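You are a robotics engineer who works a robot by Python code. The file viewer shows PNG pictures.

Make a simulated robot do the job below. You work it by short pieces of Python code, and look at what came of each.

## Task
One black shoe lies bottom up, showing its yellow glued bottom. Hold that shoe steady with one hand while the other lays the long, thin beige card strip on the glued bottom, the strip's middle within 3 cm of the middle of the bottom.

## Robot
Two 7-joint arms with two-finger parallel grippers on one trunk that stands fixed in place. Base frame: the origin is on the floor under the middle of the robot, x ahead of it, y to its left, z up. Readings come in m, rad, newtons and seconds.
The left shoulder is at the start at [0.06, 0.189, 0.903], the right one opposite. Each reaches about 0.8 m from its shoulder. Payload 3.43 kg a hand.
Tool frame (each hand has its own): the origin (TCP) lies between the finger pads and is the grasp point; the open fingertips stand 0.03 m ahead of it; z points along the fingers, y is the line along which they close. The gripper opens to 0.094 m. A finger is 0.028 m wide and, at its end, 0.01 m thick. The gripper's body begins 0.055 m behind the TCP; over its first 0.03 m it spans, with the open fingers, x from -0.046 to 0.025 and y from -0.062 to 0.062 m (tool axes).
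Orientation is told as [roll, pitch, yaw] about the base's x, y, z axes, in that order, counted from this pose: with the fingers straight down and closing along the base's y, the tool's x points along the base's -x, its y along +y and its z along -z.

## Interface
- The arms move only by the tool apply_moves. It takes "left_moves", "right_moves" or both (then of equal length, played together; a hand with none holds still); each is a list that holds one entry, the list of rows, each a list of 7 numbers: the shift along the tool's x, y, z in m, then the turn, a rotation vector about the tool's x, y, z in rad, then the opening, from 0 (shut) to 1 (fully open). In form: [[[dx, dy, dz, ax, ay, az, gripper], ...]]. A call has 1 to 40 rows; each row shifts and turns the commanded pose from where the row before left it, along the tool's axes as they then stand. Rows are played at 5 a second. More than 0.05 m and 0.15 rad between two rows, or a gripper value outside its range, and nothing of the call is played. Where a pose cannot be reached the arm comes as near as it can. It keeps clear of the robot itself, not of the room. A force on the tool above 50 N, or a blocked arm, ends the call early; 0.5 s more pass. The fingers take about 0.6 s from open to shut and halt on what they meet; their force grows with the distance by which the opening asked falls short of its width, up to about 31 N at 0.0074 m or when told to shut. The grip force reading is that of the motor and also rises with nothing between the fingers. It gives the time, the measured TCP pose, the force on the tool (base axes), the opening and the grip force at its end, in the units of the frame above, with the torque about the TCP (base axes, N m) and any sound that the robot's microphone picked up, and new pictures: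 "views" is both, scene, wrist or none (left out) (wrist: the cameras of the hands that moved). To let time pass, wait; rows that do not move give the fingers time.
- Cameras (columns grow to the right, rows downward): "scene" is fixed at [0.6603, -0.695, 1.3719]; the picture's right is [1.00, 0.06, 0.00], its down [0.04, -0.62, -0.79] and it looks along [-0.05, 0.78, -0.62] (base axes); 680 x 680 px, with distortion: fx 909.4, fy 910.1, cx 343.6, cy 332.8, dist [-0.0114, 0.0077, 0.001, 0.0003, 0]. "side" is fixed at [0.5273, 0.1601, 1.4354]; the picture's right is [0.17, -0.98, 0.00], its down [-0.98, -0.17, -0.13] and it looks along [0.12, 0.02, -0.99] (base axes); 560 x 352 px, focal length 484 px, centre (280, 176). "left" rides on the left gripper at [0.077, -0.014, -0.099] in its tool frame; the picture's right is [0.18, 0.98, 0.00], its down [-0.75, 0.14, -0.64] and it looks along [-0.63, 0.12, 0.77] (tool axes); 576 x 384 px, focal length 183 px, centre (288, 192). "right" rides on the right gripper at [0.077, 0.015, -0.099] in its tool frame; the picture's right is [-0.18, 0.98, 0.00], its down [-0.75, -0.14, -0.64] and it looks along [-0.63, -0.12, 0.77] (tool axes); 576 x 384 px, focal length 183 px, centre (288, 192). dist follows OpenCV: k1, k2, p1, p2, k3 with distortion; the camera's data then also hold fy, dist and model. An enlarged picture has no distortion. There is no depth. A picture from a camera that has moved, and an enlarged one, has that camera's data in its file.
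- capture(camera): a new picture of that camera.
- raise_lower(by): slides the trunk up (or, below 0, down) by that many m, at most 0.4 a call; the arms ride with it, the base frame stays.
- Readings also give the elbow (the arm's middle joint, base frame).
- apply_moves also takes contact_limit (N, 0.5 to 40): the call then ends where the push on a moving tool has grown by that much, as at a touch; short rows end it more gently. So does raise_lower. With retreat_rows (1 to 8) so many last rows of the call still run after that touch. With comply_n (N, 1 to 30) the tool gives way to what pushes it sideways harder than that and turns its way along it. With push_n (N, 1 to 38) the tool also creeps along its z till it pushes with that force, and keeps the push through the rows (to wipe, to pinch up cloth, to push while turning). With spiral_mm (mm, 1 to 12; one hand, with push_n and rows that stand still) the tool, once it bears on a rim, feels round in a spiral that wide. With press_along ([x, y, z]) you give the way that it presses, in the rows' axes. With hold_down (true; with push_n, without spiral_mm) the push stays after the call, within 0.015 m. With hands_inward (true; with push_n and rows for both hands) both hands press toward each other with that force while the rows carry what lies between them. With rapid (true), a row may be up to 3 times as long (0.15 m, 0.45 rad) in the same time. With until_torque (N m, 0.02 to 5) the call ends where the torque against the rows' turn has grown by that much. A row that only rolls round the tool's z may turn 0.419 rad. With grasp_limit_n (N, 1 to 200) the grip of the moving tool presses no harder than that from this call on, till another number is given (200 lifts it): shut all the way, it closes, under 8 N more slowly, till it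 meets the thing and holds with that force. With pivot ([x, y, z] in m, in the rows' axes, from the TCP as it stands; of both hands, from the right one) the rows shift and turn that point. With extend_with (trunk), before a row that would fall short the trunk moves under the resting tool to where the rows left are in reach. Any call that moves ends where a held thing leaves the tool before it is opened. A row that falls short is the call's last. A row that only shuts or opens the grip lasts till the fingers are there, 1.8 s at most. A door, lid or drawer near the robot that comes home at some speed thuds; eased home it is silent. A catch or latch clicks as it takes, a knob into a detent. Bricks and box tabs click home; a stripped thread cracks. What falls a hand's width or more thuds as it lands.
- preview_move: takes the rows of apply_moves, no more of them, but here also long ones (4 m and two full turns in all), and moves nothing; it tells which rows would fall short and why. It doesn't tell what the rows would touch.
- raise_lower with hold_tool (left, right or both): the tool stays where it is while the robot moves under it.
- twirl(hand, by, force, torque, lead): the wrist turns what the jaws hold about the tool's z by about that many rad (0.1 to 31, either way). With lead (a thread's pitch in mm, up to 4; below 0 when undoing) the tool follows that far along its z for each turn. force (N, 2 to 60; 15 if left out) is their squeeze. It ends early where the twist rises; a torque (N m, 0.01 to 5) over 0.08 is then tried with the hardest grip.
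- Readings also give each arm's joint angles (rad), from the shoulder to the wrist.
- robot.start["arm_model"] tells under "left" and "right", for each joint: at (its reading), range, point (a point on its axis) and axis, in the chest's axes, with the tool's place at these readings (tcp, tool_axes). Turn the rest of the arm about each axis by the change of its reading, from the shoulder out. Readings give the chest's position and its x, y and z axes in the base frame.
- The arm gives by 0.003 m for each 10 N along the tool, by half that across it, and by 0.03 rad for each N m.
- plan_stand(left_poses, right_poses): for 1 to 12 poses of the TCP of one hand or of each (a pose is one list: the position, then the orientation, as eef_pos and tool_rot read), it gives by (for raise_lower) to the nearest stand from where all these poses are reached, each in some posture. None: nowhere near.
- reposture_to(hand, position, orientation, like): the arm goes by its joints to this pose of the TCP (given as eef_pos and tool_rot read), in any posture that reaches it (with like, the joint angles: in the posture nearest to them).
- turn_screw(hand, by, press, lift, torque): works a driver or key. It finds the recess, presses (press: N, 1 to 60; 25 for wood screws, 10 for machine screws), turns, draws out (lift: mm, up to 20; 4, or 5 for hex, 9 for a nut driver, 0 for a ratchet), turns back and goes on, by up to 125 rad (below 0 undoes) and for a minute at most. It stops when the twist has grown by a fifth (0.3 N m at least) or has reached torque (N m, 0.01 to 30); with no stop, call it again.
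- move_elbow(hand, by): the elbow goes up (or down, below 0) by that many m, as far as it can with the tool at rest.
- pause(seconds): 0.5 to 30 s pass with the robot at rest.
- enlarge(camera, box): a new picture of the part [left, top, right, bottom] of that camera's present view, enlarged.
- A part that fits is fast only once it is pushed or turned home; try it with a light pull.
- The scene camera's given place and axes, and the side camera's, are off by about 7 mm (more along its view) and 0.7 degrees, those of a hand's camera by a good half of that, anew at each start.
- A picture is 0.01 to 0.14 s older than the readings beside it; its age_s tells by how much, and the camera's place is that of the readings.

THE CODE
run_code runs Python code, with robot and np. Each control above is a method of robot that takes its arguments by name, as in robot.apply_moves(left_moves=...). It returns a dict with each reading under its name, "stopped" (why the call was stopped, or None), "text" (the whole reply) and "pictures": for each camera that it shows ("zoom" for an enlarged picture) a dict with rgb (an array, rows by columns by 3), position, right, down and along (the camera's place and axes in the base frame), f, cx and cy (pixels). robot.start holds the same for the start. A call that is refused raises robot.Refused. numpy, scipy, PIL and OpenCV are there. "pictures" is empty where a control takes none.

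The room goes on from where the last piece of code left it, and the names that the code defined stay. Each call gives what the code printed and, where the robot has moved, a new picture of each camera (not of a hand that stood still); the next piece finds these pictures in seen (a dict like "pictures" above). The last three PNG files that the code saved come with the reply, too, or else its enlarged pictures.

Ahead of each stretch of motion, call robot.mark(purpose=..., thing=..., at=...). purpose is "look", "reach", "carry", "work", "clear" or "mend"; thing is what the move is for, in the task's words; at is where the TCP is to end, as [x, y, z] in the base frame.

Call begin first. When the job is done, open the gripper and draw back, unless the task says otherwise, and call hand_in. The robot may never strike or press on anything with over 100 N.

Request:
begin()

```text
The code runs in /workdir/runs/start0.
t: 0.0
left_eef_pos: [0.3843, 0.2793, 0.7421]
left_tool_rot: [0.0, 0.001, -0.001]
left_wrist_force: [0.3, -0.4, -0.1]
left_ft_torque: [0.01, -0.01, -0.03]
left_opening: 0.0941
left_finger_force: 0.1
left_joint angles: [0.271, 0.168, 0.564, 1.827, 0.0, 0.585, -0.271]
left_elbow: [0.2128, 0.2288, 1.1575]
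right_eef_pos: [0.4119, -0.035, 0.7915]
right_tool_rot: [0.0, 0.002, -0.001]
right_wrist_force: [0.9, -0.7, -0.2]
right_ft_torque: [-0.01, 0.01, 0.01]
right_opening: 0.0938
right_finger_force: 0.1
right_joint angles: [-0.414, 0.257, 0.403, 1.679, 0.0, 0.803, 0.415]
right_elbow: [0.2102, -0.1245, 1.162]
trunk travel left (down, up): [-0.475, 0.515]
chest position: [0.0018, 0.0005, 0.9026]
chest axes: [[1.0, -0.0002, -0.0014], [0.0002, 1.0, -0.0007], [0.0014, 0.0007, 1.0]]
at 0 s; pictures: scene, right, left, side
```

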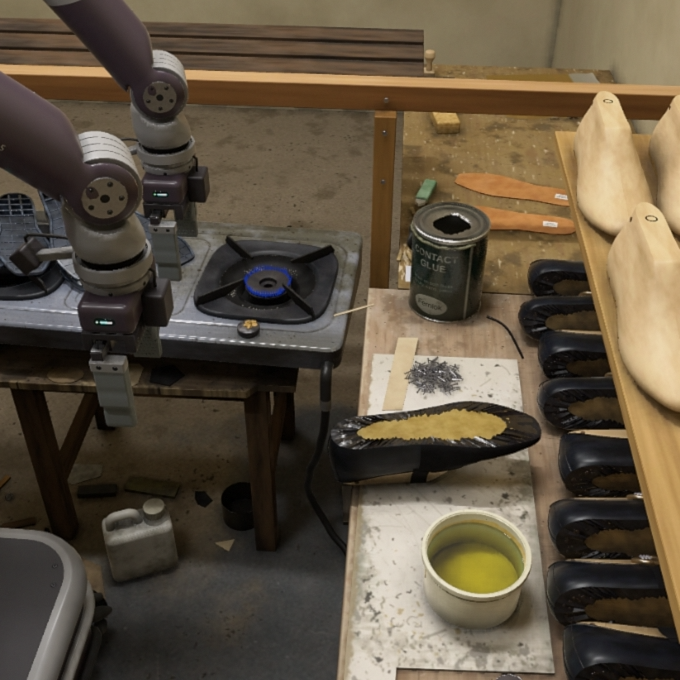

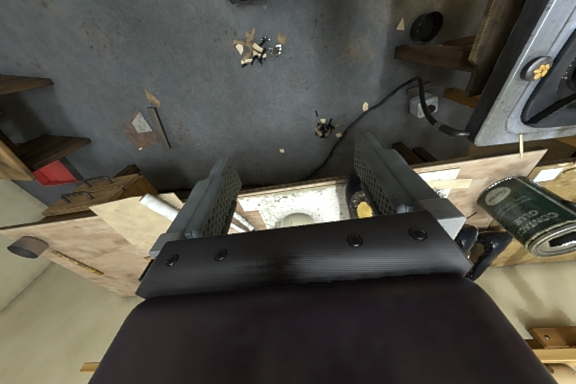

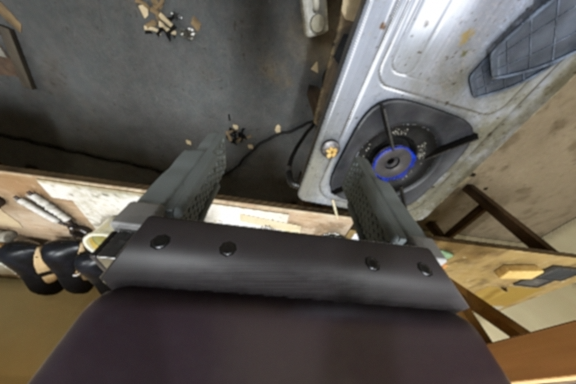

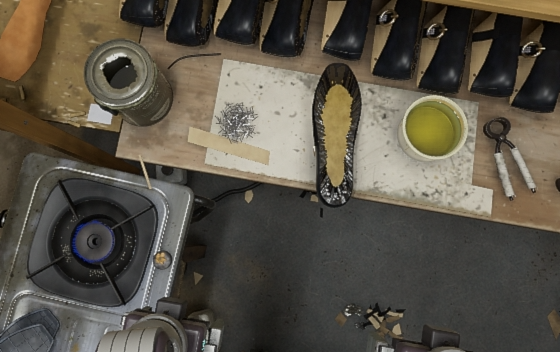

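```python
import json
print(robot.start.keys())
for k,v in robot.start['pictures'].items():
    print(k,{a:(b if a!='rgb' else b.shape) for a,b in v.items()})
print(robot.start['arm_model'])
from PIL import Image
z1=robot.enlarge(camera='side',box=[170,50,390,220])
print(z1['text'])
z2=robot.enlarge(camera='scene',box=[315,300,555,520])
print(z2['text'])
for z in (z1,z2):
    print({a:(b if a!='rgb' else b.shape) for a,b in z['pictures']['zoom'].items()})
```

```text
dict_keys(['stopped', 'text', 't', 'left_eef_pos', 'left_tool_rot', 'left_wrist_force', 'left_ft_torque', 'left_opening', 'left_finger_force', 'left_joint angles', 'left_elbow', 'right_eef_pos', 'right_tool_rot', 'right_wrist_force', 'right_ft_torque', 'right_opening', 'right_finger_force', 'right_joint angles', 'right_elbow', 'trunk travel left (down, up)', 'chest position', 'chest axes', 'pictures', 'arm_model'])
scene {'position': array([ 0.6603, -0.695 ,  1.3719]), 'right': array([0.9982, 0.0594, 0.    ]), 'down': array([ 0.0367, -0.6173, -0.7859]), 'along': array([-0.0467,  0.7845, -0.6184]), 'f': 909.4, 'cx': 343.6, 'cy': 332.8, 'fy': 910.1, 'dist': array([-0.0114,  0.0077,  0.001 ,  0.0003,  0.    ]), 'model': 'radial', 'age_s': 0.088, 'rgb': (680, 680, 3)}
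right {'position': array([ 0.3356, -0.0178,  0.8916]), 'right': array([ 0.1844,  0.9828, -0.0015]), 'down': array([ 0.7548, -0.1406,  0.6408]), 'along': array([ 0.6295, -0.1193, -0.7677]), 'f': 183.1, 'cx': 288.0, 'cy': 192.0, 'age_s': 0.09, 'rgb': (384, 576, 3)}
left {'position': array([0.3089, 0.2635, 0.8427]), 'right': array([-1.842e-01,  9.829e-01, -9.000e-04]), 'down': array([0.754 , 0.1419, 0.6413]), 'along': array([ 0.6305,  0.1175, -0.7672]), 'f': 183.1, 'cx': 288.0, 'cy': 192.0, 'age_s': 0.069, 'rgb': (384, 576, 3)}
side {'position': array([0.5273, 0.1601, 1.4354]), 'right': array([ 0.1732, -0.9849,  0.    ]), 'down': array([-0.977 , -0.1718, -0.1261]), 'along': array([ 0.1242,  0.0218, -0.992 ]), 'f': 483.6, 'cx': 280.0, 'cy': 176.0, 'age_s': 0.068, 'rgb': (352, 560, 3)}
{'left': {'at': [0.27053, 0.16685, 0.56304, 1.82753, 0.00035, 0.58399, -0.27105], 'range': [[-2.25147, 2.25147], [-0.31416, 2.70526], [-0.45379, 1.65806], [0.03491, 2.56563], [-2.86234, 2.86234], [-2.00713, 0.95993], [-3.00197, 3.00197]], 'point': [[0.0589, 0.1883, -0.0994], [0.0588, 0.1882, 0.0006], [0.084, 0.1952, 0.1572], [0.2107, 0.2303, 0.2526], [0.2847, 0.2508, 0.1997], [0.3827, 0.2781, 0.0464], [0.3828, 0.2781, -0.0236]], 'axis': [[-0.0014, -0.0007, 1.0], [-0.2673, 0.9636, 0.0003], [-0.2673, 0.9636, 0.0003], [-0.2673, 0.9636, 0.0003], [-0.5327, -0.148, 0.8333], [-0.2675, 0.9636, 0.0001], [-0.0017, -0.0006, 1.0]], 'slides': [False, False, False, False, False, False, False], 'tcp': [0.383, 0.2782, -0.1586], 'tool_axes': [[-1.0, 0.0002, -0.0017], [0.0002, 1.0, 0.0006], [0.0017, 0.0006, -1.0]]}, 'right': {'at': [-0.41434, 0.25604, 0.40335, 1.67953, -0.00017, 0.80268, 0.41452], 'range': [[-2.25147, 2.25147], [-0.31416, 2.70526], [-0.45379, 1.65806], [0.03491, 2.56563], [-2.86234, 2.86234], [-2.00713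, 0.95993], [-3.00197, 3.00197]], 'point': [[0.0589, -0.1894, -0.0996], [0.0588, -0.1894, 0.0004], [0.0954, -0.1733, 0.154], [0.2093, -0.1232, 0.2584], [0.2884, -0.0884, 0.2234], [0.4097, -0.0351, 0.0958], [0.4098, -0.0351, 0.0258]], 'axis': [[0.0014, 0.0007, -1.0], [-0.4025, 0.9154, 0.0001], [-0.4025, 0.9154, 0.0001], [-0.4025, 0.9154, 0.0001], [0.6594, 0.29, -0.6936], [-0.4027, 0.9153, -0.0001], [0.0016, 0.0006, -1.0]], 'slides': [False, False, False, False, False, False, False], 'tcp': [0.41, -0.035, -0.1092], 'tool_axes': [[-1.0, 0.0002, -0.0016], [0.0002, 1.0, 0.0006], [0.0016, 0.0006, -1.0]]}}
2.07 times; it has an f, cx and cy of its own
2.83 times; it has an f, cx and cy of its own
{'position': array([0.5273, 0.1601, 1.4354]), 'right': array([ 0.1732, -0.9849,  0.    ]), 'down': array([-0.977 , -0.1718, -0.1261]), 'along': array([ 0.1242,  0.0218, -0.992 ]), 'f': 1001.2, 'cx': 280.0, 'cy': 260.9, 'age_s': 0.068, 'rgb': (352, 560, 3)}
{'position': array([ 0.6603, -0.695 ,  1.3719]), 'right': array([0.9982, 0.0594, 0.    ]), 'down': array([ 0.0367, -0.6173, -0.7859]), 'along': array([-0.0467,  0.7845, -0.6184]), 'f': 2575.2, 'cx': 81.0, 'cy': 121.5, 'age_s': 0.088, 'rgb': (680, 680, 3)}
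at 0 s; pictures: 002_zoom.png, 003_zoom.png
```

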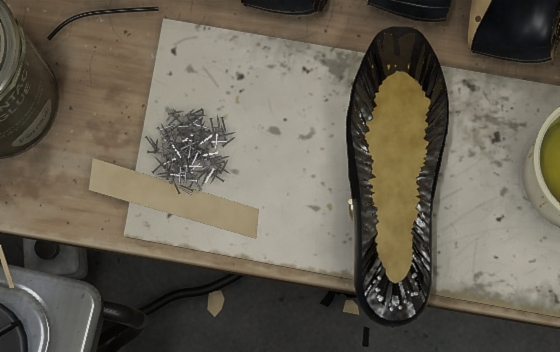

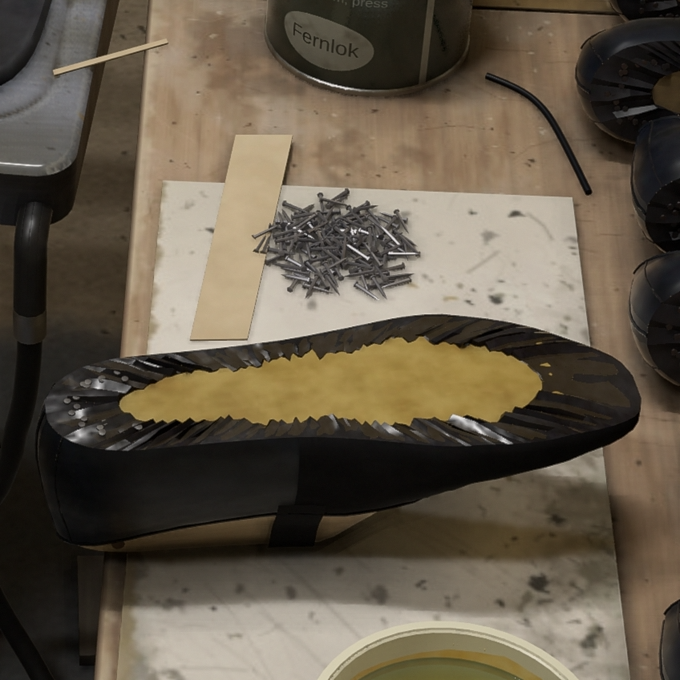

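```python
za=robot.enlarge(camera='side',box=[180,100,290,175])['pictures']['zoom']
zb=robot.enlarge(camera='scene',box=[360,320,475,435])['pictures']['zoom']
for z in (za,zb):
    print({a:(b if a!='rgb' else b.shape) for a,b in z.items()})
```

```text
{'position': array([0.5273, 0.1601, 1.4354]), 'right': array([ 0.1732, -0.9849,  0.    ]), 'down': array([-0.977 , -0.1718, -0.1261]), 'along': array([ 0.1242,  0.0218, -0.992 ]), 'f': 2269.5, 'cx': 491.2, 'cy': 356.7, 'age_s': 0.068, 'rgb': (352, 560, 3)}
{'position': array([ 0.6603, -0.695 ,  1.3719]), 'right': array([0.9982, 0.0594, 0.    ]), 'down': array([ 0.0367, -0.6173, -0.7859]), 'along': array([-0.0467,  0.7845, -0.6184]), 'f': 5376.3, 'cx': -97.0, 'cy': 76.0, 'age_s': 0.088, 'rgb': (680, 680, 3)}
at 0 s; pictures: 004_zoom.png, 005_zoom.png
```

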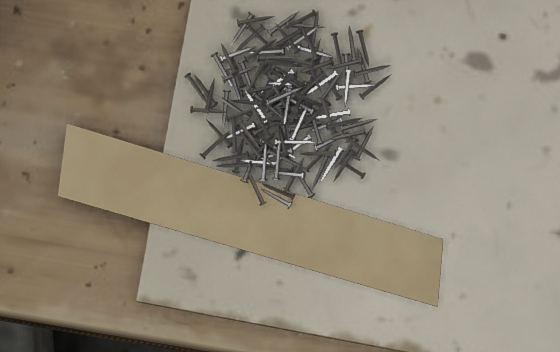

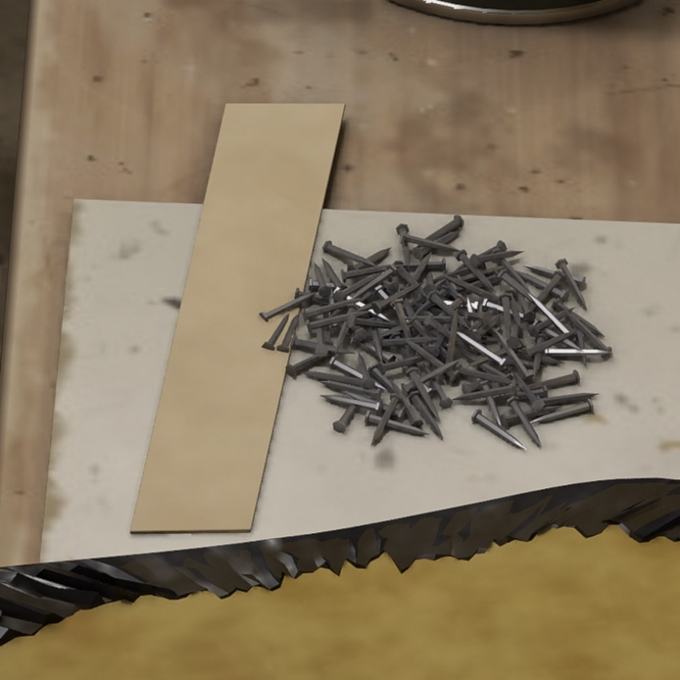

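```python
np.set_printoptions(precision=4,suppress=True)
def ray(c,u,v):
    fy=c.get('fy',c['f'])
    x=(u-c['cx'])/c['f']; y=(v-c['cy'])/fy
    if 'dist' in c:
        import cv2
        p=cv2.undistortPoints(np.array([[[u,v]]],float),np.array([[c['f'],0,c['cx']],[0,fy,c['cy']],[0,0,1]]),np.array(c['dist']))[0,0]
        x,y=p
    d=x*np.array(c['right'])+y*np.array(c['down'])+np.array(c['along'])
    return np.array(c['position']),d/np.linalg.norm(d)
def tri(*obs):
    A=np.zeros((3,3));b=np.zeros(3);R=[]
    for c,u,v in obs:
        o,d=ray(c,u,v);M=np.eye(3)-np.outer(d,d);A+=M;b+=M@o;R.append((o,M))
    p=np.linalg.solve(A,b)
    return p,[round(float(np.linalg.norm(M@(p-o))),4) for o,M in R]
def onz(c,u,v,z):
    o,d=ray(c,u,v);return o+d*(z-o[2])/d[2]
def proj(c,p):
    q=np.array(p)-np.array(c['position'])
    z=q@np.array(c['along'])
    return np.array([c['cx']+c['f']*(q@np.array(c['right']))/z,c['cy']+c.get('fy',c['f'])*(q@np.array(c['down']))/z])
pairs={'far_left(-x)':((58.5,196),(226,103.5)),'far_right':((67,124),(345,103.5)),'near -x':((438,305.5),(131,531)),'near +x':((442.5,238.5),(251,530)),'sheet corner':((136.5,300),(74,199))}
for k,(a,b) in pairs.items():
    print(k,*tri((za,*a),(zb,*b)))
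Z1=z1['pictures']['zoom'];Z2=z2['pictures']['zoom']
for k,(a,b) in {'sheet c2':((163,18),(573,197)),'glue heel':((394,283),(120,403)),'glue toe':((398,71),(542,381)),'toe':((402,27),(640,405)),'heel':((390,325),(44,412)),'wire a':((49,38),(487,76)),'wire b':((158,9),(589,192))}.items():
    print(k,*tri((Z1,*a),(Z2,*b)))
zc=robot.enlarge(camera='side',box=[280,55,400,215])['pictures']['zoom']
zd=robot.enlarge(camera='scene',box=[320,385,445,510])['pictures']['zoom']
ze=robot.enlarge(camera='scene',box=[425,380,550,505])['pictures']['zoom']
```

```text
far_left(-x) [0.6767 0.3644 0.5313] [0.0019, 0.0019]
far_right [0.7066 0.367  0.5306] [0.0018, 0.0018]
near -x [0.6579 0.2047 0.533 ] [0.0009, 0.0009]
near +x [0.6853 0.2078 0.532 ] [0.0008, 0.0008]
sheet corner [0.6401 0.325  0.5309] [0.0016, 0.0016]
sheet c2 [0.8505 0.329  0.5269] [0.0009, 0.0009]
glue heel [0.6297 0.082  0.6094] [0.0008, 0.0008]
glue toe [0.809  0.1074 0.6083] [0.0002, 0.0002]
toe [0.8528 0.1093 0.5949] [0.0007, 0.0007]
heel [0.5964 0.0795 0.6045] [0.0021, 0.0021]
wire a [0.8133 0.4316 0.5252] [0.0011, 0.0011]
wire b [0.8593 0.3357 0.525 ] [0.0011, 0.0011]
at 0 s; pictures: 006_zoom.png, 007_zoom.png, 008_zoom.png
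```

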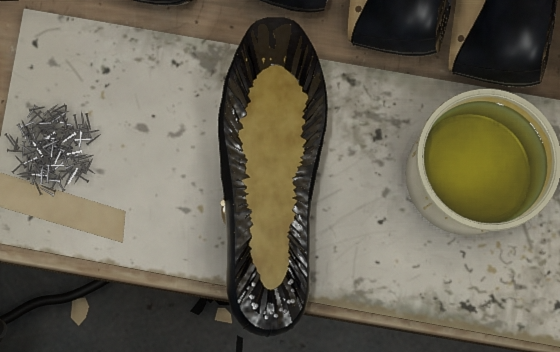

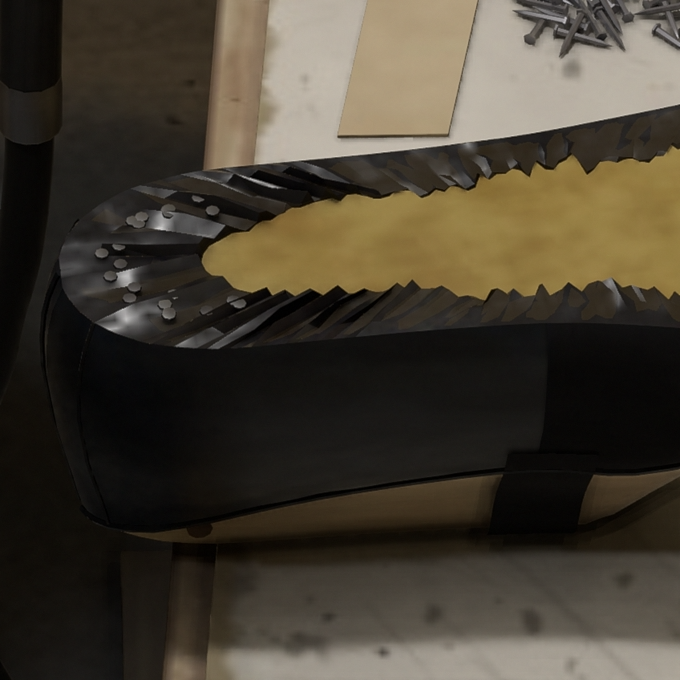

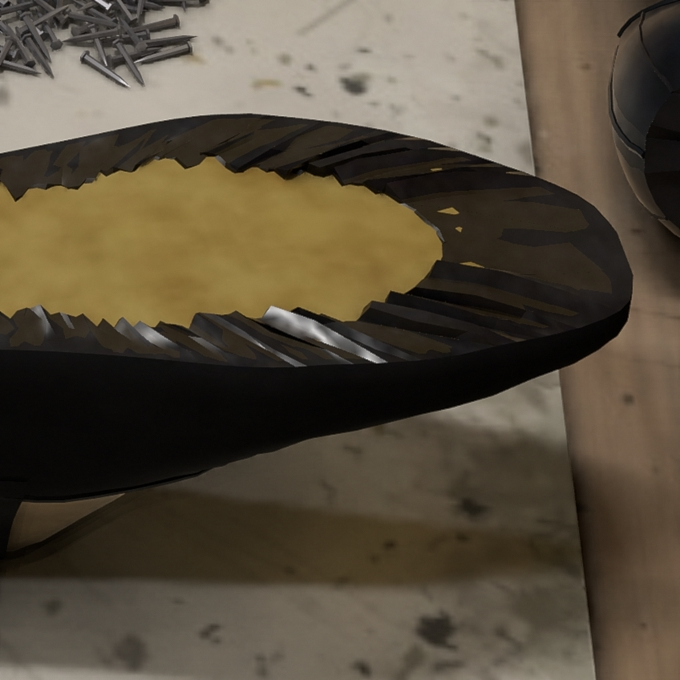

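```python
zf=robot.enlarge(camera='scene',box=[60,320,175,435])['pictures']['zoom']
zg=robot.enlarge(camera='left',box=[220,180,364,276])['pictures']['zoom']
zh=robot.enlarge(camera='right',box=[400,135,544,231])['pictures']['zoom']
for z in (zf,zg,zh):
    print({a:(b if a!='rgb' else b.shape) for a,b in z.items()})
```

```text
{'position': array([ 0.6603, -0.695 ,  1.3719]), 'right': array([0.9982, 0.0594, 0.    ]), 'down': array([ 0.0367, -0.6173, -0.7859]), 'along': array([-0.0467,  0.7845, -0.6184]), 'f': 5360.9, 'cx': 1674.1, 'cy': 77.0, 'age_s': 0.088, 'rgb': (680, 680, 3)}
{'position': array([0.3089, 0.2635, 0.8427]), 'right': array([-0.1842,  0.9829, -0.0009]), 'down': array([0.754 , 0.1419, 0.6413]), 'along': array([ 0.6305,  0.1175, -0.7672]), 'f': 732.3, 'cx': 272.0, 'cy': 48.0, 'age_s': 0.069, 'rgb': (384, 576, 3)}
{'position': array([ 0.3356, -0.0178,  0.8916]), 'right': array([ 0.1844,  0.9828, -0.0015]), 'down': array([ 0.7548, -0.1406,  0.6408]), 'along': array([ 0.6295, -0.1193, -0.7677]), 'f': 732.3, 'cx': -448.0, 'cy': 228.0, 'age_s': 0.09, 'rgb': (384, 576, 3)}
at 0 s; pictures: 009_zoom.png, 010_zoom.png, 011_zoom.png
```

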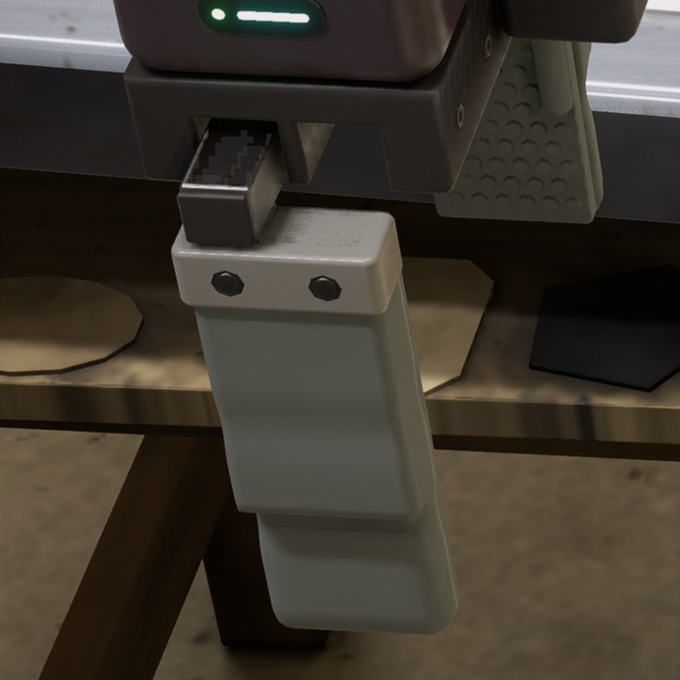

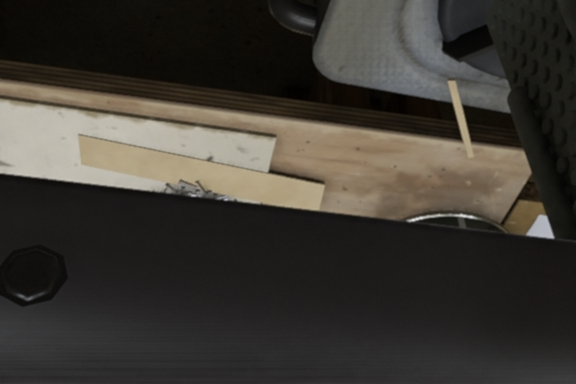

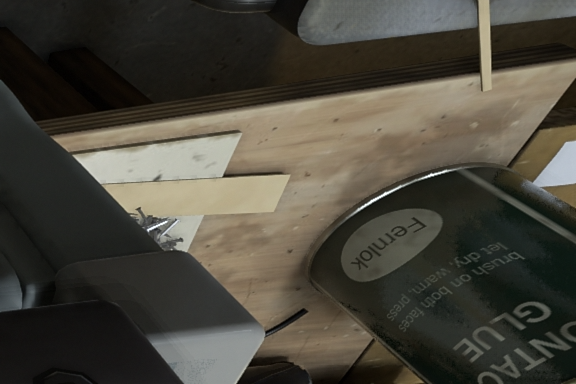

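```python
zi=robot.enlarge(camera='left',box=[230,195,326,259])['pictures']['zoom']
zj=robot.enlarge(camera='right',box=[405,150,501,214])['pictures']['zoom']
zk=robot.enlarge(camera='scene',box=[330,565,445,680])['pictures']['zoom']
for z in (zi,zj,zk):
    print({a:(b if a!='rgb' else b.shape) for a,b in z.items()})
```

```text
{'position': array([0.3089, 0.2635, 0.8427]), 'right': array([-0.1842,  0.9829, -0.0009]), 'down': array([0.754 , 0.1419, 0.6413]), 'along': array([ 0.6305,  0.1175, -0.7672]), 'f': 1098.4, 'cx': 348.0, 'cy': -18.0, 'age_s': 0.069, 'rgb': (384, 576, 3)}
{'position': array([ 0.3356, -0.0178,  0.8916]), 'right': array([ 0.1844,  0.9828, -0.0015]), 'down': array([ 0.7548, -0.1406,  0.6408]), 'along': array([ 0.6295, -0.1193, -0.7677]), 'f': 1098.4, 'cx': -702.0, 'cy': 252.0, 'age_s': 0.09, 'rgb': (384, 576, 3)}
{'position': array([ 0.6603, -0.695 ,  1.3719]), 'right': array([0.9982, 0.0594, 0.    ]), 'down': array([ 0.0367, -0.6173, -0.7859]), 'along': array([-0.0467,  0.7845, -0.6184]), 'f': 5372.5, 'cx': 80.6, 'cy': -1370.6, 'age_s': 0.088, 'rgb': (680, 680, 3)}
at 0 s; pictures: 012_zoom.png, 013_zoom.png, 014_zoom.png
```

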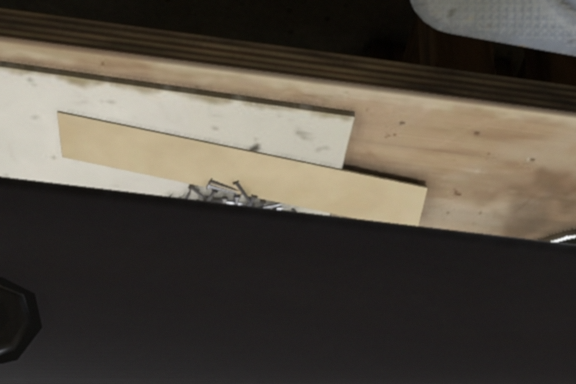

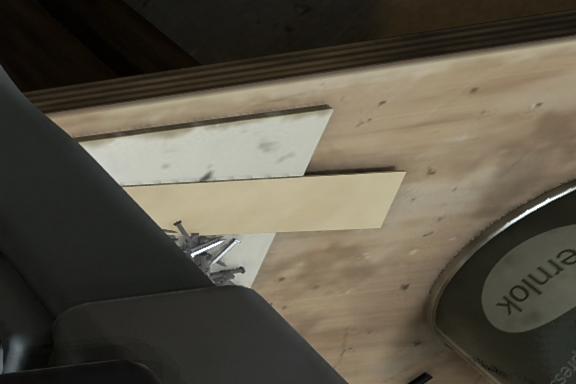

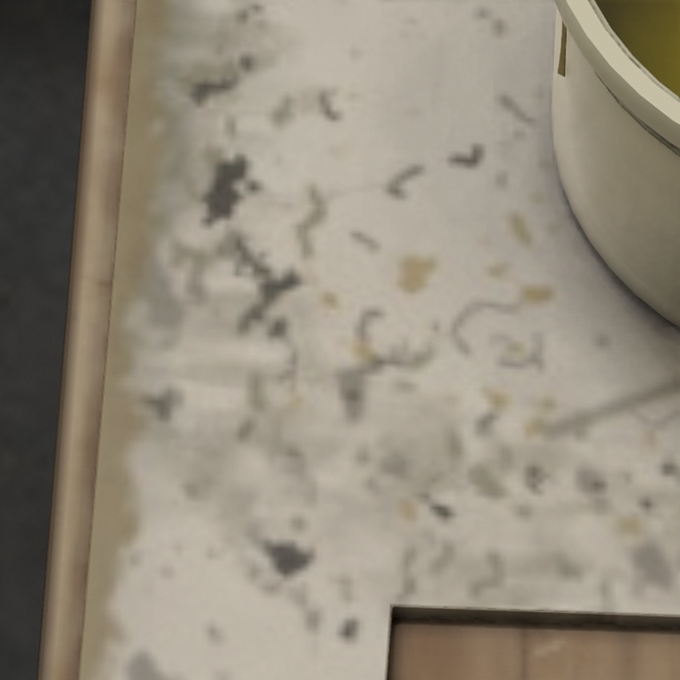

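```python
from scipy.spatial.transform import Rotation as Rot
from scipy.optimize import least_squares
R0=np.diag([-1.,1,-1])
def Rm(rpy): return Rot.from_euler('xyz',rpy).as_matrix()@R0
def rpy(R): return Rot.from_matrix(R@R0.T).as_euler('xyz')
S=robot.start
def tp(hand,p,r=None):
    r=r or S
    return np.array(r[hand+'_eef_pos'])+Rm(r[hand+'_tool_rot'])@np.array(p)
for p in ([0.014,0.047,0.03],[-0.014,0.047,0.03],[0.014,-0.057,0.03],[-0.014,-0.057,0.03]):
    print(p,proj(zf,tp('right',p)))
zl=robot.enlarge(camera='scene',box=[115,180,230,295])['pictures']['zoom']
for p in ([0.014,0.047,0.03],[-0.014,0.047,0.03],[0.014,-0.057,0.03],[-0.014,-0.057,0.03]):
    print(p,proj(zl,tp('left',p)))
zm=robot.enlarge(camera='left',box=[170,115,266,179])['pictures']['zoom']
zn=robot.enlarge(camera='left',box=[320,135,416,199])['pictures']['zoom']
for p in ([0.014,0.047,0.03],[-0.014,0.047,0.03],[0.014,-0.047,0.03],[-0.014,-0.047,0.03]):
    print(p,proj(zm,tp('left',p)),proj(zn,tp('left',p)))
```

```text
[0.014, 0.047, 0.03] [425.5335 267.8579]
[-0.014, 0.047, 0.03] [582.69   274.3098]
[0.014, -0.057, 0.03] [268.4411 684.785 ]
[-0.014, -0.057, 0.03] [440.2442 692.4746]
[0.014, 0.047, 0.03] [346.515  364.9112]
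[-0.014, 0.047, 0.03] [468.0985 369.0164]
[0.014, -0.057, 0.03] [245.2973 628.0599]
[-0.014, -0.057, 0.03] [375.4662 632.7618]
[0.014, 0.047, 0.03] [1087.5072  247.8377] [187.5072 127.8377]
[-0.014, 0.047, 0.03] [1011.8675  412.2054] [111.8675 292.2054]
[0.014, -0.047, 0.03] [368.1186 121.2924] [-531.8814    1.2924]
[-0.014, -0.047, 0.03] [370.1541 312.2307] [-529.8459  192.2307]
at 0 s; pictures: 015_zoom.png, 016_zoom.png, 017_zoom.png
```

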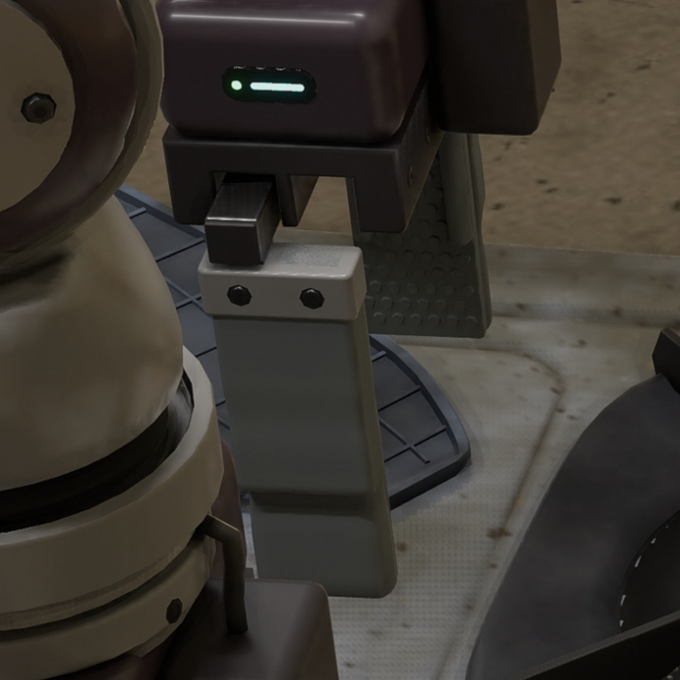

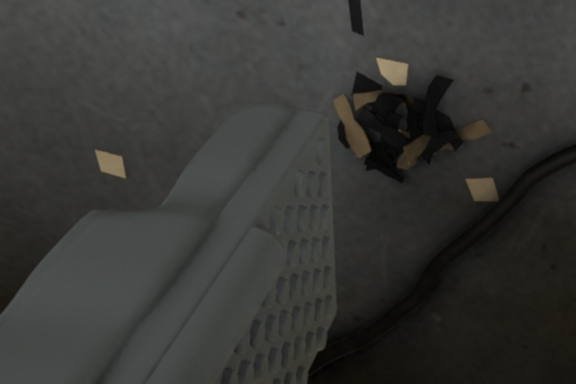

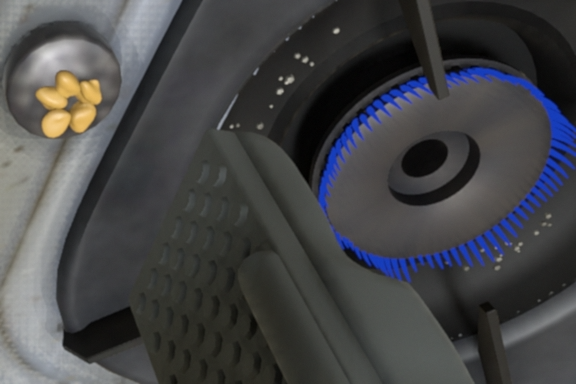

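```python
zo=robot.enlarge(camera='right',box=[175,145,271,209])['pictures']['zoom']
zp=robot.enlarge(camera='right',box=[325,120,421,184])['pictures']['zoom']
zq=robot.enlarge(camera='side',box=[420,160,513,219])['pictures']['zoom']
for p in ([0.014,0.047,0.03],[-0.014,0.047,0.03],[0.014,-0.047,0.03],[-0.014,-0.047,0.03]):
    print(p,proj(zo,tp('right',p)),proj(zp,tp('right',p)))
```

```text
[0.014, 0.047, 0.03] [1010.1896  -46.5065] [110.1896 103.4935]
[-0.014, 0.047, 0.03] [1008.6917  142.7093] [108.6917 292.7093]
[0.014, -0.047, 0.03] [292.9161  76.9282] [-607.0839  226.9282]
[-0.014, -0.047, 0.03] [368.6536 240.0264] [-531.3464  390.0264]
at 0 s; pictures: 018_zoom.png, 019_zoom.png, 020_zoom.png
```

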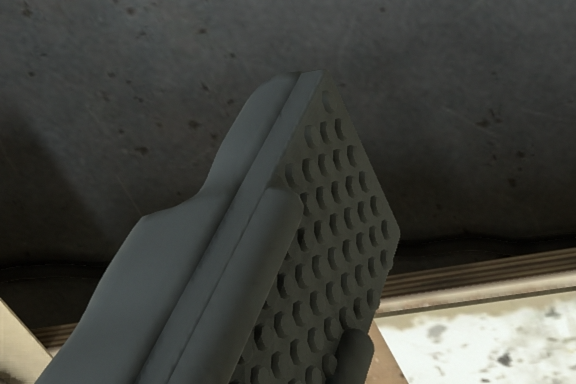

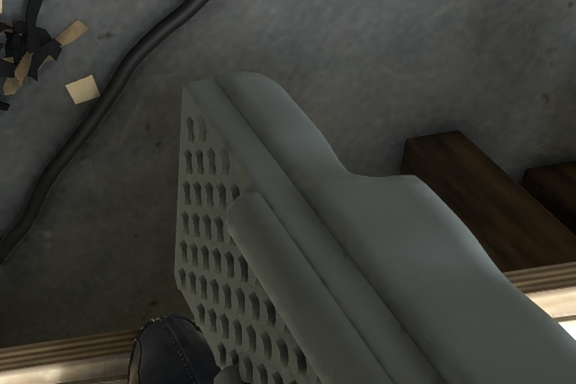

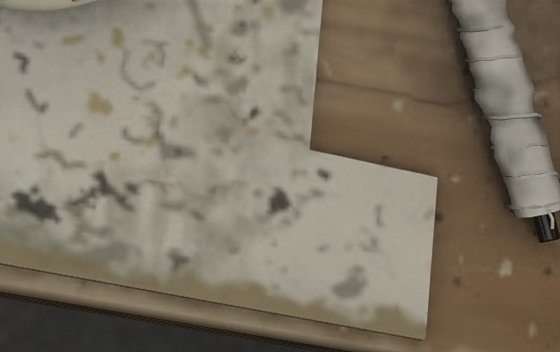

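```python
obs={
'P1':[('side',za,58.5,196),('scene',zb,226,103.5),('left',zi,427,187.5),('right',zj,406,171.5)],
'P2':[('side',za,67,124),('scene',zb,345,103.5),('right',zj,382,228.5)],
'P3':[('side',za,438,305.5),('scene',zb,131,531),('left',zi,58,112.5)],
'P4':[('side',za,442.5,238.5),('scene',zb,251,530),('left',zi,62,156.5)],
'P5':[('side',za,136.5,300),('scene',zb,74,199),('left',zi,354,116),('right',zj,333.5,109)],
'P6':[('side',Z1,163,18),('scene',Z2,573,197)],
'P7':[('side',zq,310,149.5),('scene',zk,391,605)],
'spot':[('side',zq,279,201),('scene',zk,287,557)],
'wire':[('side',Z1,49,38),('scene',Z2,487,76),('right',zh,306,311)],
'stick':[('scene',Z2,166,41),('right',zh,486,91),('left',zg,470,157)],
'gh':[('side',Z1,394,283),('scene',Z2,120,403)],
'gt':[('side',Z1,398,71),('scene',Z2,542,381)],
}
# fingertip pad corners: (hand, sx, sy, camname, cam, u, v)
fo=[('left',1,-1,'left',zm,329,112),('left',-1,-1,'left',zm,338,308),('left',1,1,'left',zn,208,130),('left',-1,1,'left',zn,130,300),
('right',1,-1,'right',zo,321,70),('right',-1,-1,'right',zo,400,234),('right',1,1,'right',zp,183,84),('right',-1,1,'right',zp,175,277),
('right',1,1,'scene',zf,436,216),('right',-1,1,'scene',zf,593,223),('left',-1,1,'scene',zl,485,338)]
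cams=['scene','side','left','right']
def corr(c,d):
    Rr=Rot.from_rotvec(d[3:]).as_matrix()
    c2=dict(c);c2['position']=np.array(c['position'])+d[:3]
    for k in('right','down','along'):c2[k]=Rr@np.array(c[k])
    return c2
names=list(obs)
P0=np.array([tri(*[(c,u,v) for _,c,u,v in obs[n]])[0] for n in names])
def unpack(x):
    D={c:x[6*i:6*i+6] for i,c in enumerate(cams)}
    return D,x[24:27],x[27:].reshape(-1,3)
def res(x):
    D,g,P=unpack(x);r=[]
    for n,p in zip(names,P):
        for cn,c,u,v in obs[n]:
            r+=list((proj(corr(c,D[cn]),p)-[u,v])/1.5)
    for h,sx,sy,cn,c,u,v in fo:
        p=tp(h,[sx*g[0],sy*g[1],g[2]])
        r+=list((proj(corr(c,D[cn]),p)-[u,v])/5)
    for cn in cams:
        s=1 if cn in('scene','side') else .55
        r+=list(D[cn][:3]/(0.005*s))+list(D[cn][3:]/(0.008*s))
    r+=list((g-[0.014,0.047,0.03])/[0.001,0.002,0.002])
    I={n:p for n,p in zip(names,P)}
    for n in('P6','P7','spot'): r.append((I[n][2]-I['P5'][2])/0.0004)
    for n in('P1','P2','P3','P4'): r.append((I[n][2]-I['P5'][2]-0.0012)/0.0006)
    return np.array(r)
x0=np.r_[np.zeros(24),0.014,0.047,0.03,P0.ravel()]
sol=least_squares(res,x0,x_scale=0.01)
D,g,P=unpack(sol.x);I=dict(zip(names,P))
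cov=np.linalg.inv(sol.jac.T@sol.jac);sd=np.sqrt(np.diag(cov))[27:].reshape(-1,3)
print(sol.cost,len(sol.fun),g)
for c in cams:print(c,D[c])
for n,s in zip(names,sd):print(n,I[n],s)
print(np.round(sol.fun,1))
```

```text
10.990309000752697 122 [0.014  0.0491 0.0285]
scene [ 0.0009 -0.0066 -0.0029  0.0035 -0.0089  0.0093]
side [ 0.0006 -0.     -0.0012  0.0038 -0.0003 -0.0028]
left [ 0.0024  0.0014 -0.0027 -0.0008  0.0009  0.0001]
right [ 0.001  -0.006   0.0012 -0.0024  0.0013 -0.0036]
P1 [0.677  0.3681 0.527 ] [0.0014 0.0015 0.0023]
P2 [0.707  0.3705 0.5272] [0.0015 0.0016 0.0023]
P3 [0.6587 0.208  0.5271] [0.0013 0.0012 0.0022]
P4 [0.6862 0.2105 0.5271] [0.0013 0.0012 0.0022]
P5 [0.6403 0.3286 0.5258] [0.0013 0.0014 0.0022]
P6 [0.8511 0.3318 0.5258] [0.0021 0.0019 0.0023]
P7 [ 0.6866 -0.1759  0.5258] [0.0016 0.0015 0.0023]
spot [ 0.6684 -0.168   0.5259] [0.0015 0.0015 0.0023]
wire [0.8131 0.434  0.5249] [0.0021 0.0022 0.0028]
stick [0.637  0.4544 0.5232] [0.0016 0.0022 0.0026]
gh [0.6306 0.0844 0.6028] [0.0012 0.0016 0.0024]
gt [0.8101 0.1096 0.605 ] [0.0018 0.0017 0.0025]
[-0.2 -0.3 -0.1  0.2 -0.3 -0.2  0.2  0.1 -0.3 -0.4 -0.1 -0.1 -0.5 -0.4
 -0.1 -0.   0.1 -0.  -0.1 -0.2  0.6  0.  -0.  -0.1  0.6 -0.   0.2  0.3
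 -0.3 -0.  -0.   0.6  0.2  0.5 -0.2  0.   0.   0.1  0.1 -0.3 -0.2 -0.
 -0.2  0.4  0.2  0.1 -0.1  0.6  0.3 -0.3 -0.2 -0.1  0.4 -0.2  0.2 -0.3
 -0.5 -0.3  0.  -0.3 -0.1  0.  -0.   0.4  0.2 -0.1  0.3  0.  -0.2  0.5
  0.2 -0.1 -0.2 -0.4  0.3 -0.3 -0.8 -0.2  0.1  0.3 -0.2  0.3  0.1  0.2
 -0.1  0.5  0.2 -0.1  0.2 -1.3 -0.6  0.4 -1.1  1.2  0.1 -0.  -0.2  0.5
 -0.  -0.3  0.9  0.5 -1.  -0.2  0.2  0.   0.4 -2.2  0.4 -0.6  0.3 -0.8
 -0.   1.  -0.7  0.1 -0.1  0.2  0.1  0.3  0.1  0.1]
at 0 s; pictures: none, as the robot has not moved
```

```python
A=(I['P3']+I['P4'])/2;B=(I['P1']+I['P2'])/2
u=(B-A);u[2]=0;L=np.linalg.norm(u);u/=L
n=np.array([u[1],-u[0],0]);ez=np.array([0,0,1.])
print(A,B,L,u,n)
def frame(y,z):
    y=np.array(y,float);z=np.array(z,float);z/=np.linalg.norm(z);y=y-z*(y@z);y/=np.linalg.norm(y)
    return np.c_[np.cross(y,z),y,z]
def pose6(p,R): return [float(v) for v in np.r_[p,rpy(R)]]
for s in(0.02,0.08):
  for tilt in(0,2,4,6,8,10,15,20):
    out=[]
    for lean in(0,15,28):
      for sg in(1,-1):
        t=np.radians(tilt);l=np.radians(lean)
        y=n*np.cos(t)+ez*np.sin(t); z0=n*np.sin(t)-ez*np.cos(t)
        z=z0*np.cos(l)+u*np.sin(l)
        R=frame(sg*y,z);tip=A+u*s
        r=robot.plan_stand(left_poses=[pose6(tip-0.03*z,R)])
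        out.append(r.get('by'))
    print(s,tilt,out)
print(r)
```

```text
[0.6725 0.2093 0.5271] [0.692  0.3693 0.5271] 0.16125984391041454 [0.1213 0.9926 0.    ] [ 0.9926 -0.1213  0.    ]
0.02 0 [None, None, None, None, None, None]
0.02 2 [None, None, None, None, None, None]
0.02 4 [None, None, None, None, None, None]
0.02 6 [None, None, None, None, None, None]
0.02 8 [None, None, None, None, None, None]
0.02 10 [None, None, None, None, None, None]
0.02 15 [-0.1, -0.1, -0.1, -0.1, -0.1, -0.1]
0.02 20 [-0.1, -0.1, -0.1, -0.1, -0.2, -0.2]
0.08 0 [None, None, None, None, None, None]
0.08 2 [None, None, None, None, None, None]
0.08 4 [None, None, None, None, None, None]
0.08 6 [None, None, None, None, None, None]
0.08 8 [None, None, None, None, None, None]
0.08 10 [None, None, None, None, None, None]
0.08 15 [None, None, -0.1, -0.1, -0.1, -0.1]
0.08 20 [-0.1, -0.1, -0.1, -0.1, -0.2, -0.2]
{'stopped': None, 'text': 'by: -0.2', 'by': -0.2, 'pictures': {}}
at 0 s; pictures: scene, side
```

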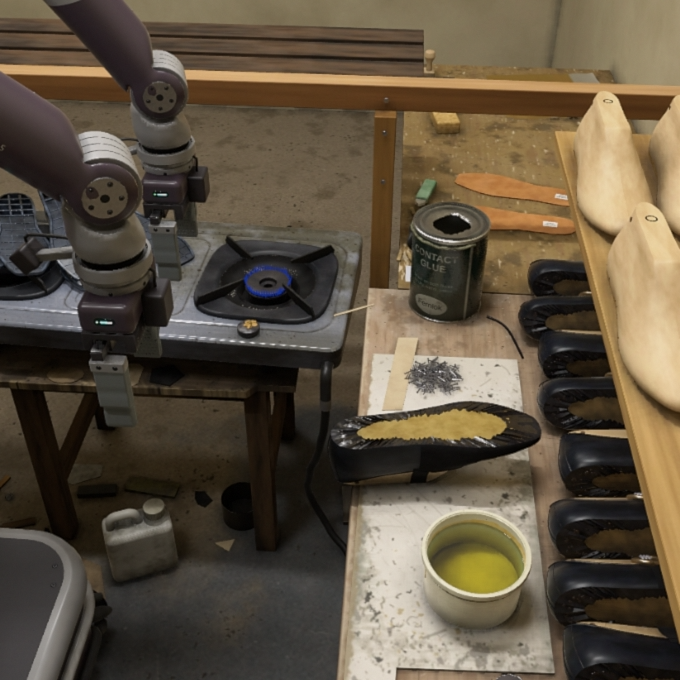

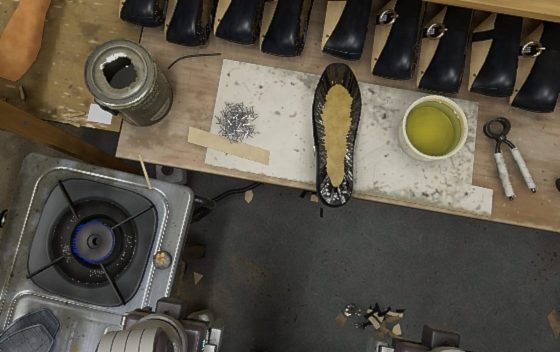

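```python
def row(p0,Ra,p1,Rb,g):
    return [float(v) for v in np.r_[Ra.T@(np.array(p1)-p0),Rot.from_matrix(Ra.T@Rb).as_rotvec(),g]]
pl=np.array(S['left_eef_pos']);Rl=Rm(S['left_tool_rot'])
for x in(0.62,0.63,0.64,0.645,0.65,0.655,0.66,0.67):
    r=robot.preview_move(left_moves=[[row(pl,Rl,[x,0.189,0.698],R0,1)]])
    print(x,r['text'])
print(r.keys())
```

```text
0.62 left hand would fall short: row 1 (row 1: joint 3, 6 at its end (1 is at the shoulder); short by 0.023 m and 0.017 rad; the last pose is in reach with the trunk moved by 0.1 m; with extend_with the robot looks for a place from which the rows are in reach)
0.63 left hand would fall short: row 1 (row 1: joint 3, 6 at its end (1 is at the shoulder); short by 0.035 m and 0.017 rad; no clear posture reaches the last pose from here; it does with the tool turned by [0.192, -0.192, 0.0] rad about the base axes; with extend_with the robot looks for a place from which the rows are in reach)
0.64 left hand would fall short: row 1 (row 1: joint 6 at its end (1 is at the shoulder); short by 0.05 m and 0.0 rad; no clear posture reaches the last pose from here; it does with the tool turned by [0.192, -0.192, 0.0] rad about the base axes; with extend_with the robot looks for a place from which the rows are in reach)
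0.645 left hand would fall short: row 1 (row 1: joint 6 at its end (1 is at the shoulder); short by 0.055 m and 0.0 rad; no clear posture reaches the last pose from here; it does with the tool turned by [0.192, -0.192, 0.0] rad about the base axes; with extend_with the robot looks for a place from which the rows are in reach)
0.65 left hand would fall short: row 1 (row 1: joint 6 at its end (1 is at the shoulder); short by 0.06 m and 0.0 rad; no clear posture reaches the last pose from here; it does with the tool turned by [0.0, -0.262, 0.0] rad about the base axes; with extend_with the robot looks for a place from which the rows are in reach)
0.655 left hand would fall short: row 1 (row 1: joint 6 at its end (1 is at the shoulder); short by 0.062 m and 0.0 rad; no clear posture reaches the last pose from here; it does with the tool turned by [0.0, -0.262, 0.0] rad about the base axes; with extend_with the robot looks for a place from which the rows are in reach)
0.66 left hand would fall short: row 1 (row 1: joint 6 at its end (1 is at the shoulder); short by 0.072 m and 0.0 rad; no clear posture reaches the last pose from here; it does with the tool turned by [0.0, -0.262, 0.0] rad about the base axes; with extend_with the robot looks for a place from which the rows are in reach)
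0.67 left hand would fall short: row 1 (row 1: joint 6 at its end (1 is at the shoulder); short by 0.082 m and 0.0 rad; no clear posture reaches the last pose from here; it does with the tool turned by [0.367, -0.367, 0.0] rad about the base axes; with extend_with the robot looks for a place from which the rows are in reach)
dict_keys(['stopped', 'text', 'left hand would fall short', 'pictures'])
at 0 s; pictures: scene, side
```

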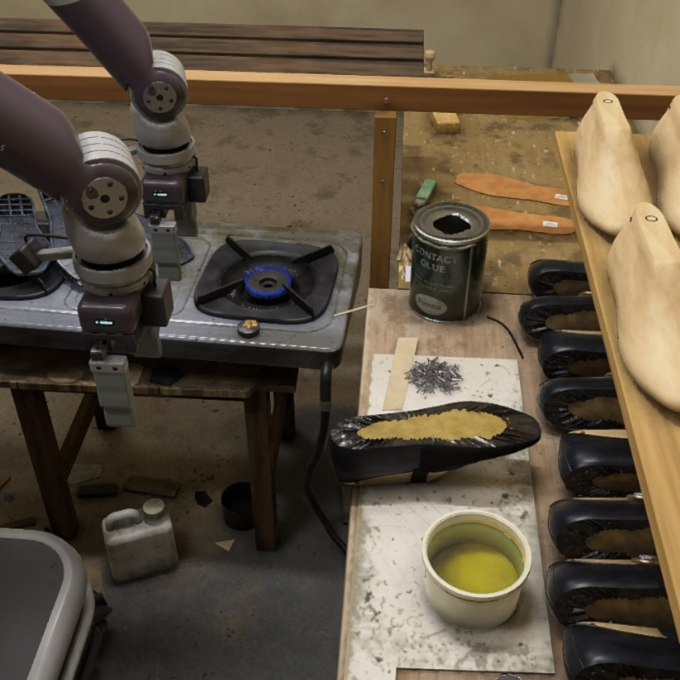

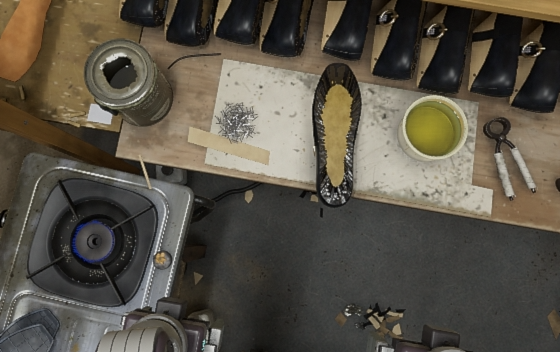

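```python
def Z(cam,box):
    z=robot.enlarge(camera=cam,box=box)['pictures']['zoom']
    return z
def C(cam,z): return corr(z,D[cam])
zr=Z('side',[150,140,300,234])
zs=Z('scene',[280,300,440,460])
zt=Z('left',[230,110,374,206])
import cv2
def draw(z,cam,pts,name,lines=()):
    im=np.ascontiguousarray(z['rgb']).copy();c=C(cam,z) if cam in D else z
    for p in pts:
        q=proj(c,p);cv2.circle(im,(int(round(q[0])),int(round(q[1]))),2,(255,0,0),-1)
    for a,b in lines:
        qa=proj(c,a);qb=proj(c,b);cv2.line(im,tuple(int(round(v)) for v in qa),tuple(int(round(v)) for v in qb),(0,255,0),1,cv2.LINE_AA)
    Image.fromarray(im).save(name)
def bright(z,name,gam=0.6):
    Image.fromarray((255*(z['rgb']/255.)**gam).astype(np.uint8)).save(name)
bright(zr,'a.png');bright(zs,'b.png');bright(zt,'c.png')
for uv in [(185,75),(192,110),(201,155),(262,205),(292,207),(311,196),(364,178),(377,158),(374,122),(391,75),(362,30),(315,11),(250,14),(215,56)]:
    print(uv,onz(C('side',za),*uv,0.529))
```

```text
(185, 75) [0.7347 0.3263 0.529 ]
(192, 110) [0.7208 0.3207 0.529 ]
(201, 155) [0.7031 0.3136 0.529 ]
(262, 205) [0.6869 0.2853 0.529 ]
(292, 207) [0.6882 0.2732 0.529 ]
(311, 196) [0.694  0.2664 0.529 ]
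(364, 178) [0.7049 0.2465 0.529 ]
(377, 158) [0.714  0.2428 0.529 ]
(374, 122) [0.7285 0.2466 0.529 ]
(391, 75) [0.749  0.2432 0.529 ]
(362, 30) [0.7656 0.2583 0.529 ]
(315, 11) [0.7702 0.2787 0.529 ]
(250, 14) [0.7644 0.3048 0.529 ]
(215, 56) [0.7446 0.3156 0.529 ]
at 0 s; pictures: a.png, b.png, c.png
```

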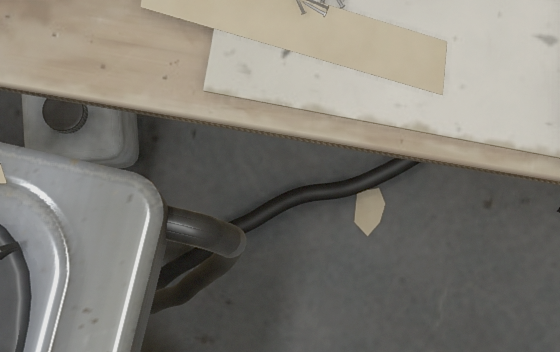

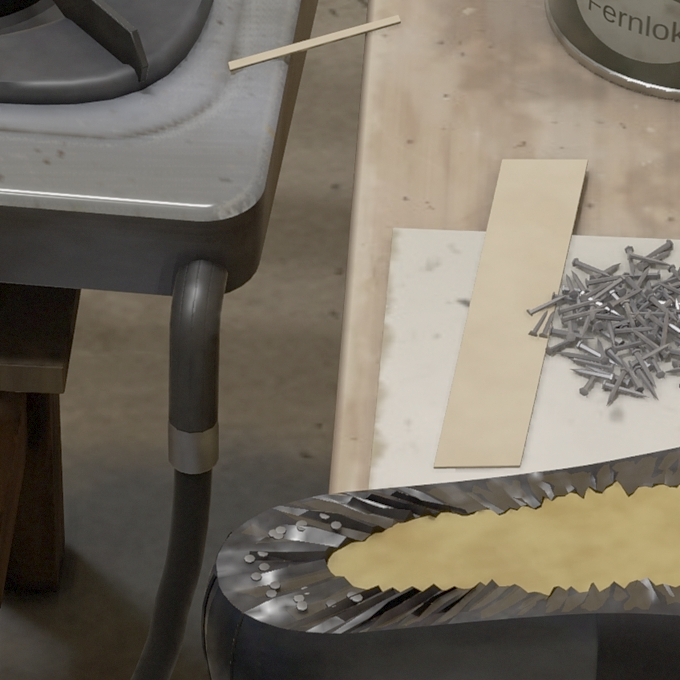

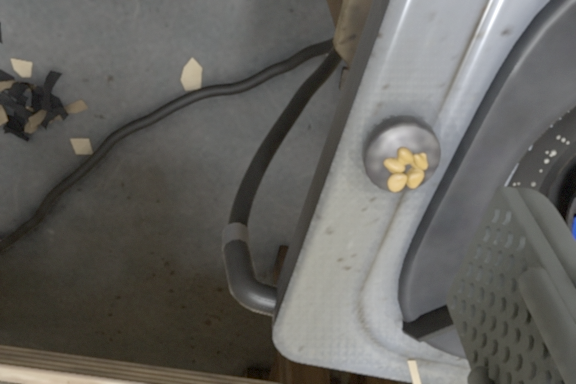

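```python
cr=C('side',zr);cs=C('scene',zs);ct=C('left',zt)
print('bench edge',[onz(cs,*uv,0.522) for uv in[(330,490),(345,300),(362,80)]])
print('bench edge side',[onz(cr,*uv,0.522) for uv in[(100,102),(280,131),(550,176)]])
print('sheet edge',[onz(cs,*uv,0.5258) for uv in[(370,485),(393,229)]],[onz(cr,*uv,0.5258) for uv in[(204,91),(555,150)]])
print('stove corner',tri((cr,150,183),(cs,250,210),(ct,281,352)))
print('hose root',tri((cr,168,224),(cs,201,272),(ct,274,300)))
print('hose bend',tri((cr,232,243),(cs,196,325),(ct,243,288)))
print('hose collar',tri((cs,193,450),(ct,235,235)))
print('stick end',tri((cs,230,67),(C('left',zg),452,81)))
sc=C('scene',S['pictures']['scene']);sd_=C('side',S['pictures']['side']);lc=C('left',S['pictures']['left']);rc=C('right',S['pictures']['right'])
print('burner',tri((sc,268,283),(sd_,95,241),(lc,392,161)))
print('knob',tri((sc,249,324),(sd_,163,260),(lc,331,152)))
print('can top',tri((sc,449,222),(sd_,118,71)))
zu=Z('scene',[0,120,220,340]);bright(zu,'a.png')
zv=Z('side',[305,150,365,215]);bright(zv,'b.png')
zw=Z('side',[340,290,500,352]);bright(zw,'c.png')
```

```text
bench edge [array([0.6259, 0.1999, 0.522 ]), array([0.6257, 0.2935, 0.522 ]), array([0.6253, 0.417 , 0.522 ])]
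bench edge side [array([0.6257, 0.3802, 0.522 ]), array([0.6267, 0.2868, 0.522 ]), array([0.6273, 0.1473, 0.522 ])]
sheet edge [array([0.6386, 0.1991, 0.5258]), array([0.6403, 0.328 , 0.5258])] [array([0.6399, 0.3282, 0.5258]), array([0.6404, 0.1471, 0.5258])]
stove corner (array([0.5898, 0.3471, 0.5158]), [0.0011, 0.0003, 0.0009])
hose root (array([0.5721, 0.3396, 0.4913]), [0.0004, 0.0011, 0.001])
hose bend (array([0.5699, 0.3132, 0.4878]), [0.0079, 0.004, 0.0063])
hose collar (array([0.5711, 0.3155, 0.4282]), [0.0012, 0.0012])
stick end (array([0.577 , 0.4216, 0.5219]), [0.0004, 0.0004])
burner (array([0.461 , 0.5074, 0.5147]), [0.002, 0.0015, 0.0022])
knob (array([0.4519, 0.3689, 0.5378]), [0.0009, 0.0015, 0.0013])
can top (array([0.7465, 0.4701, 0.6704]), [0.0031, 0.0031])
at 0 s; pictures: a.png, b.png, c.png
```

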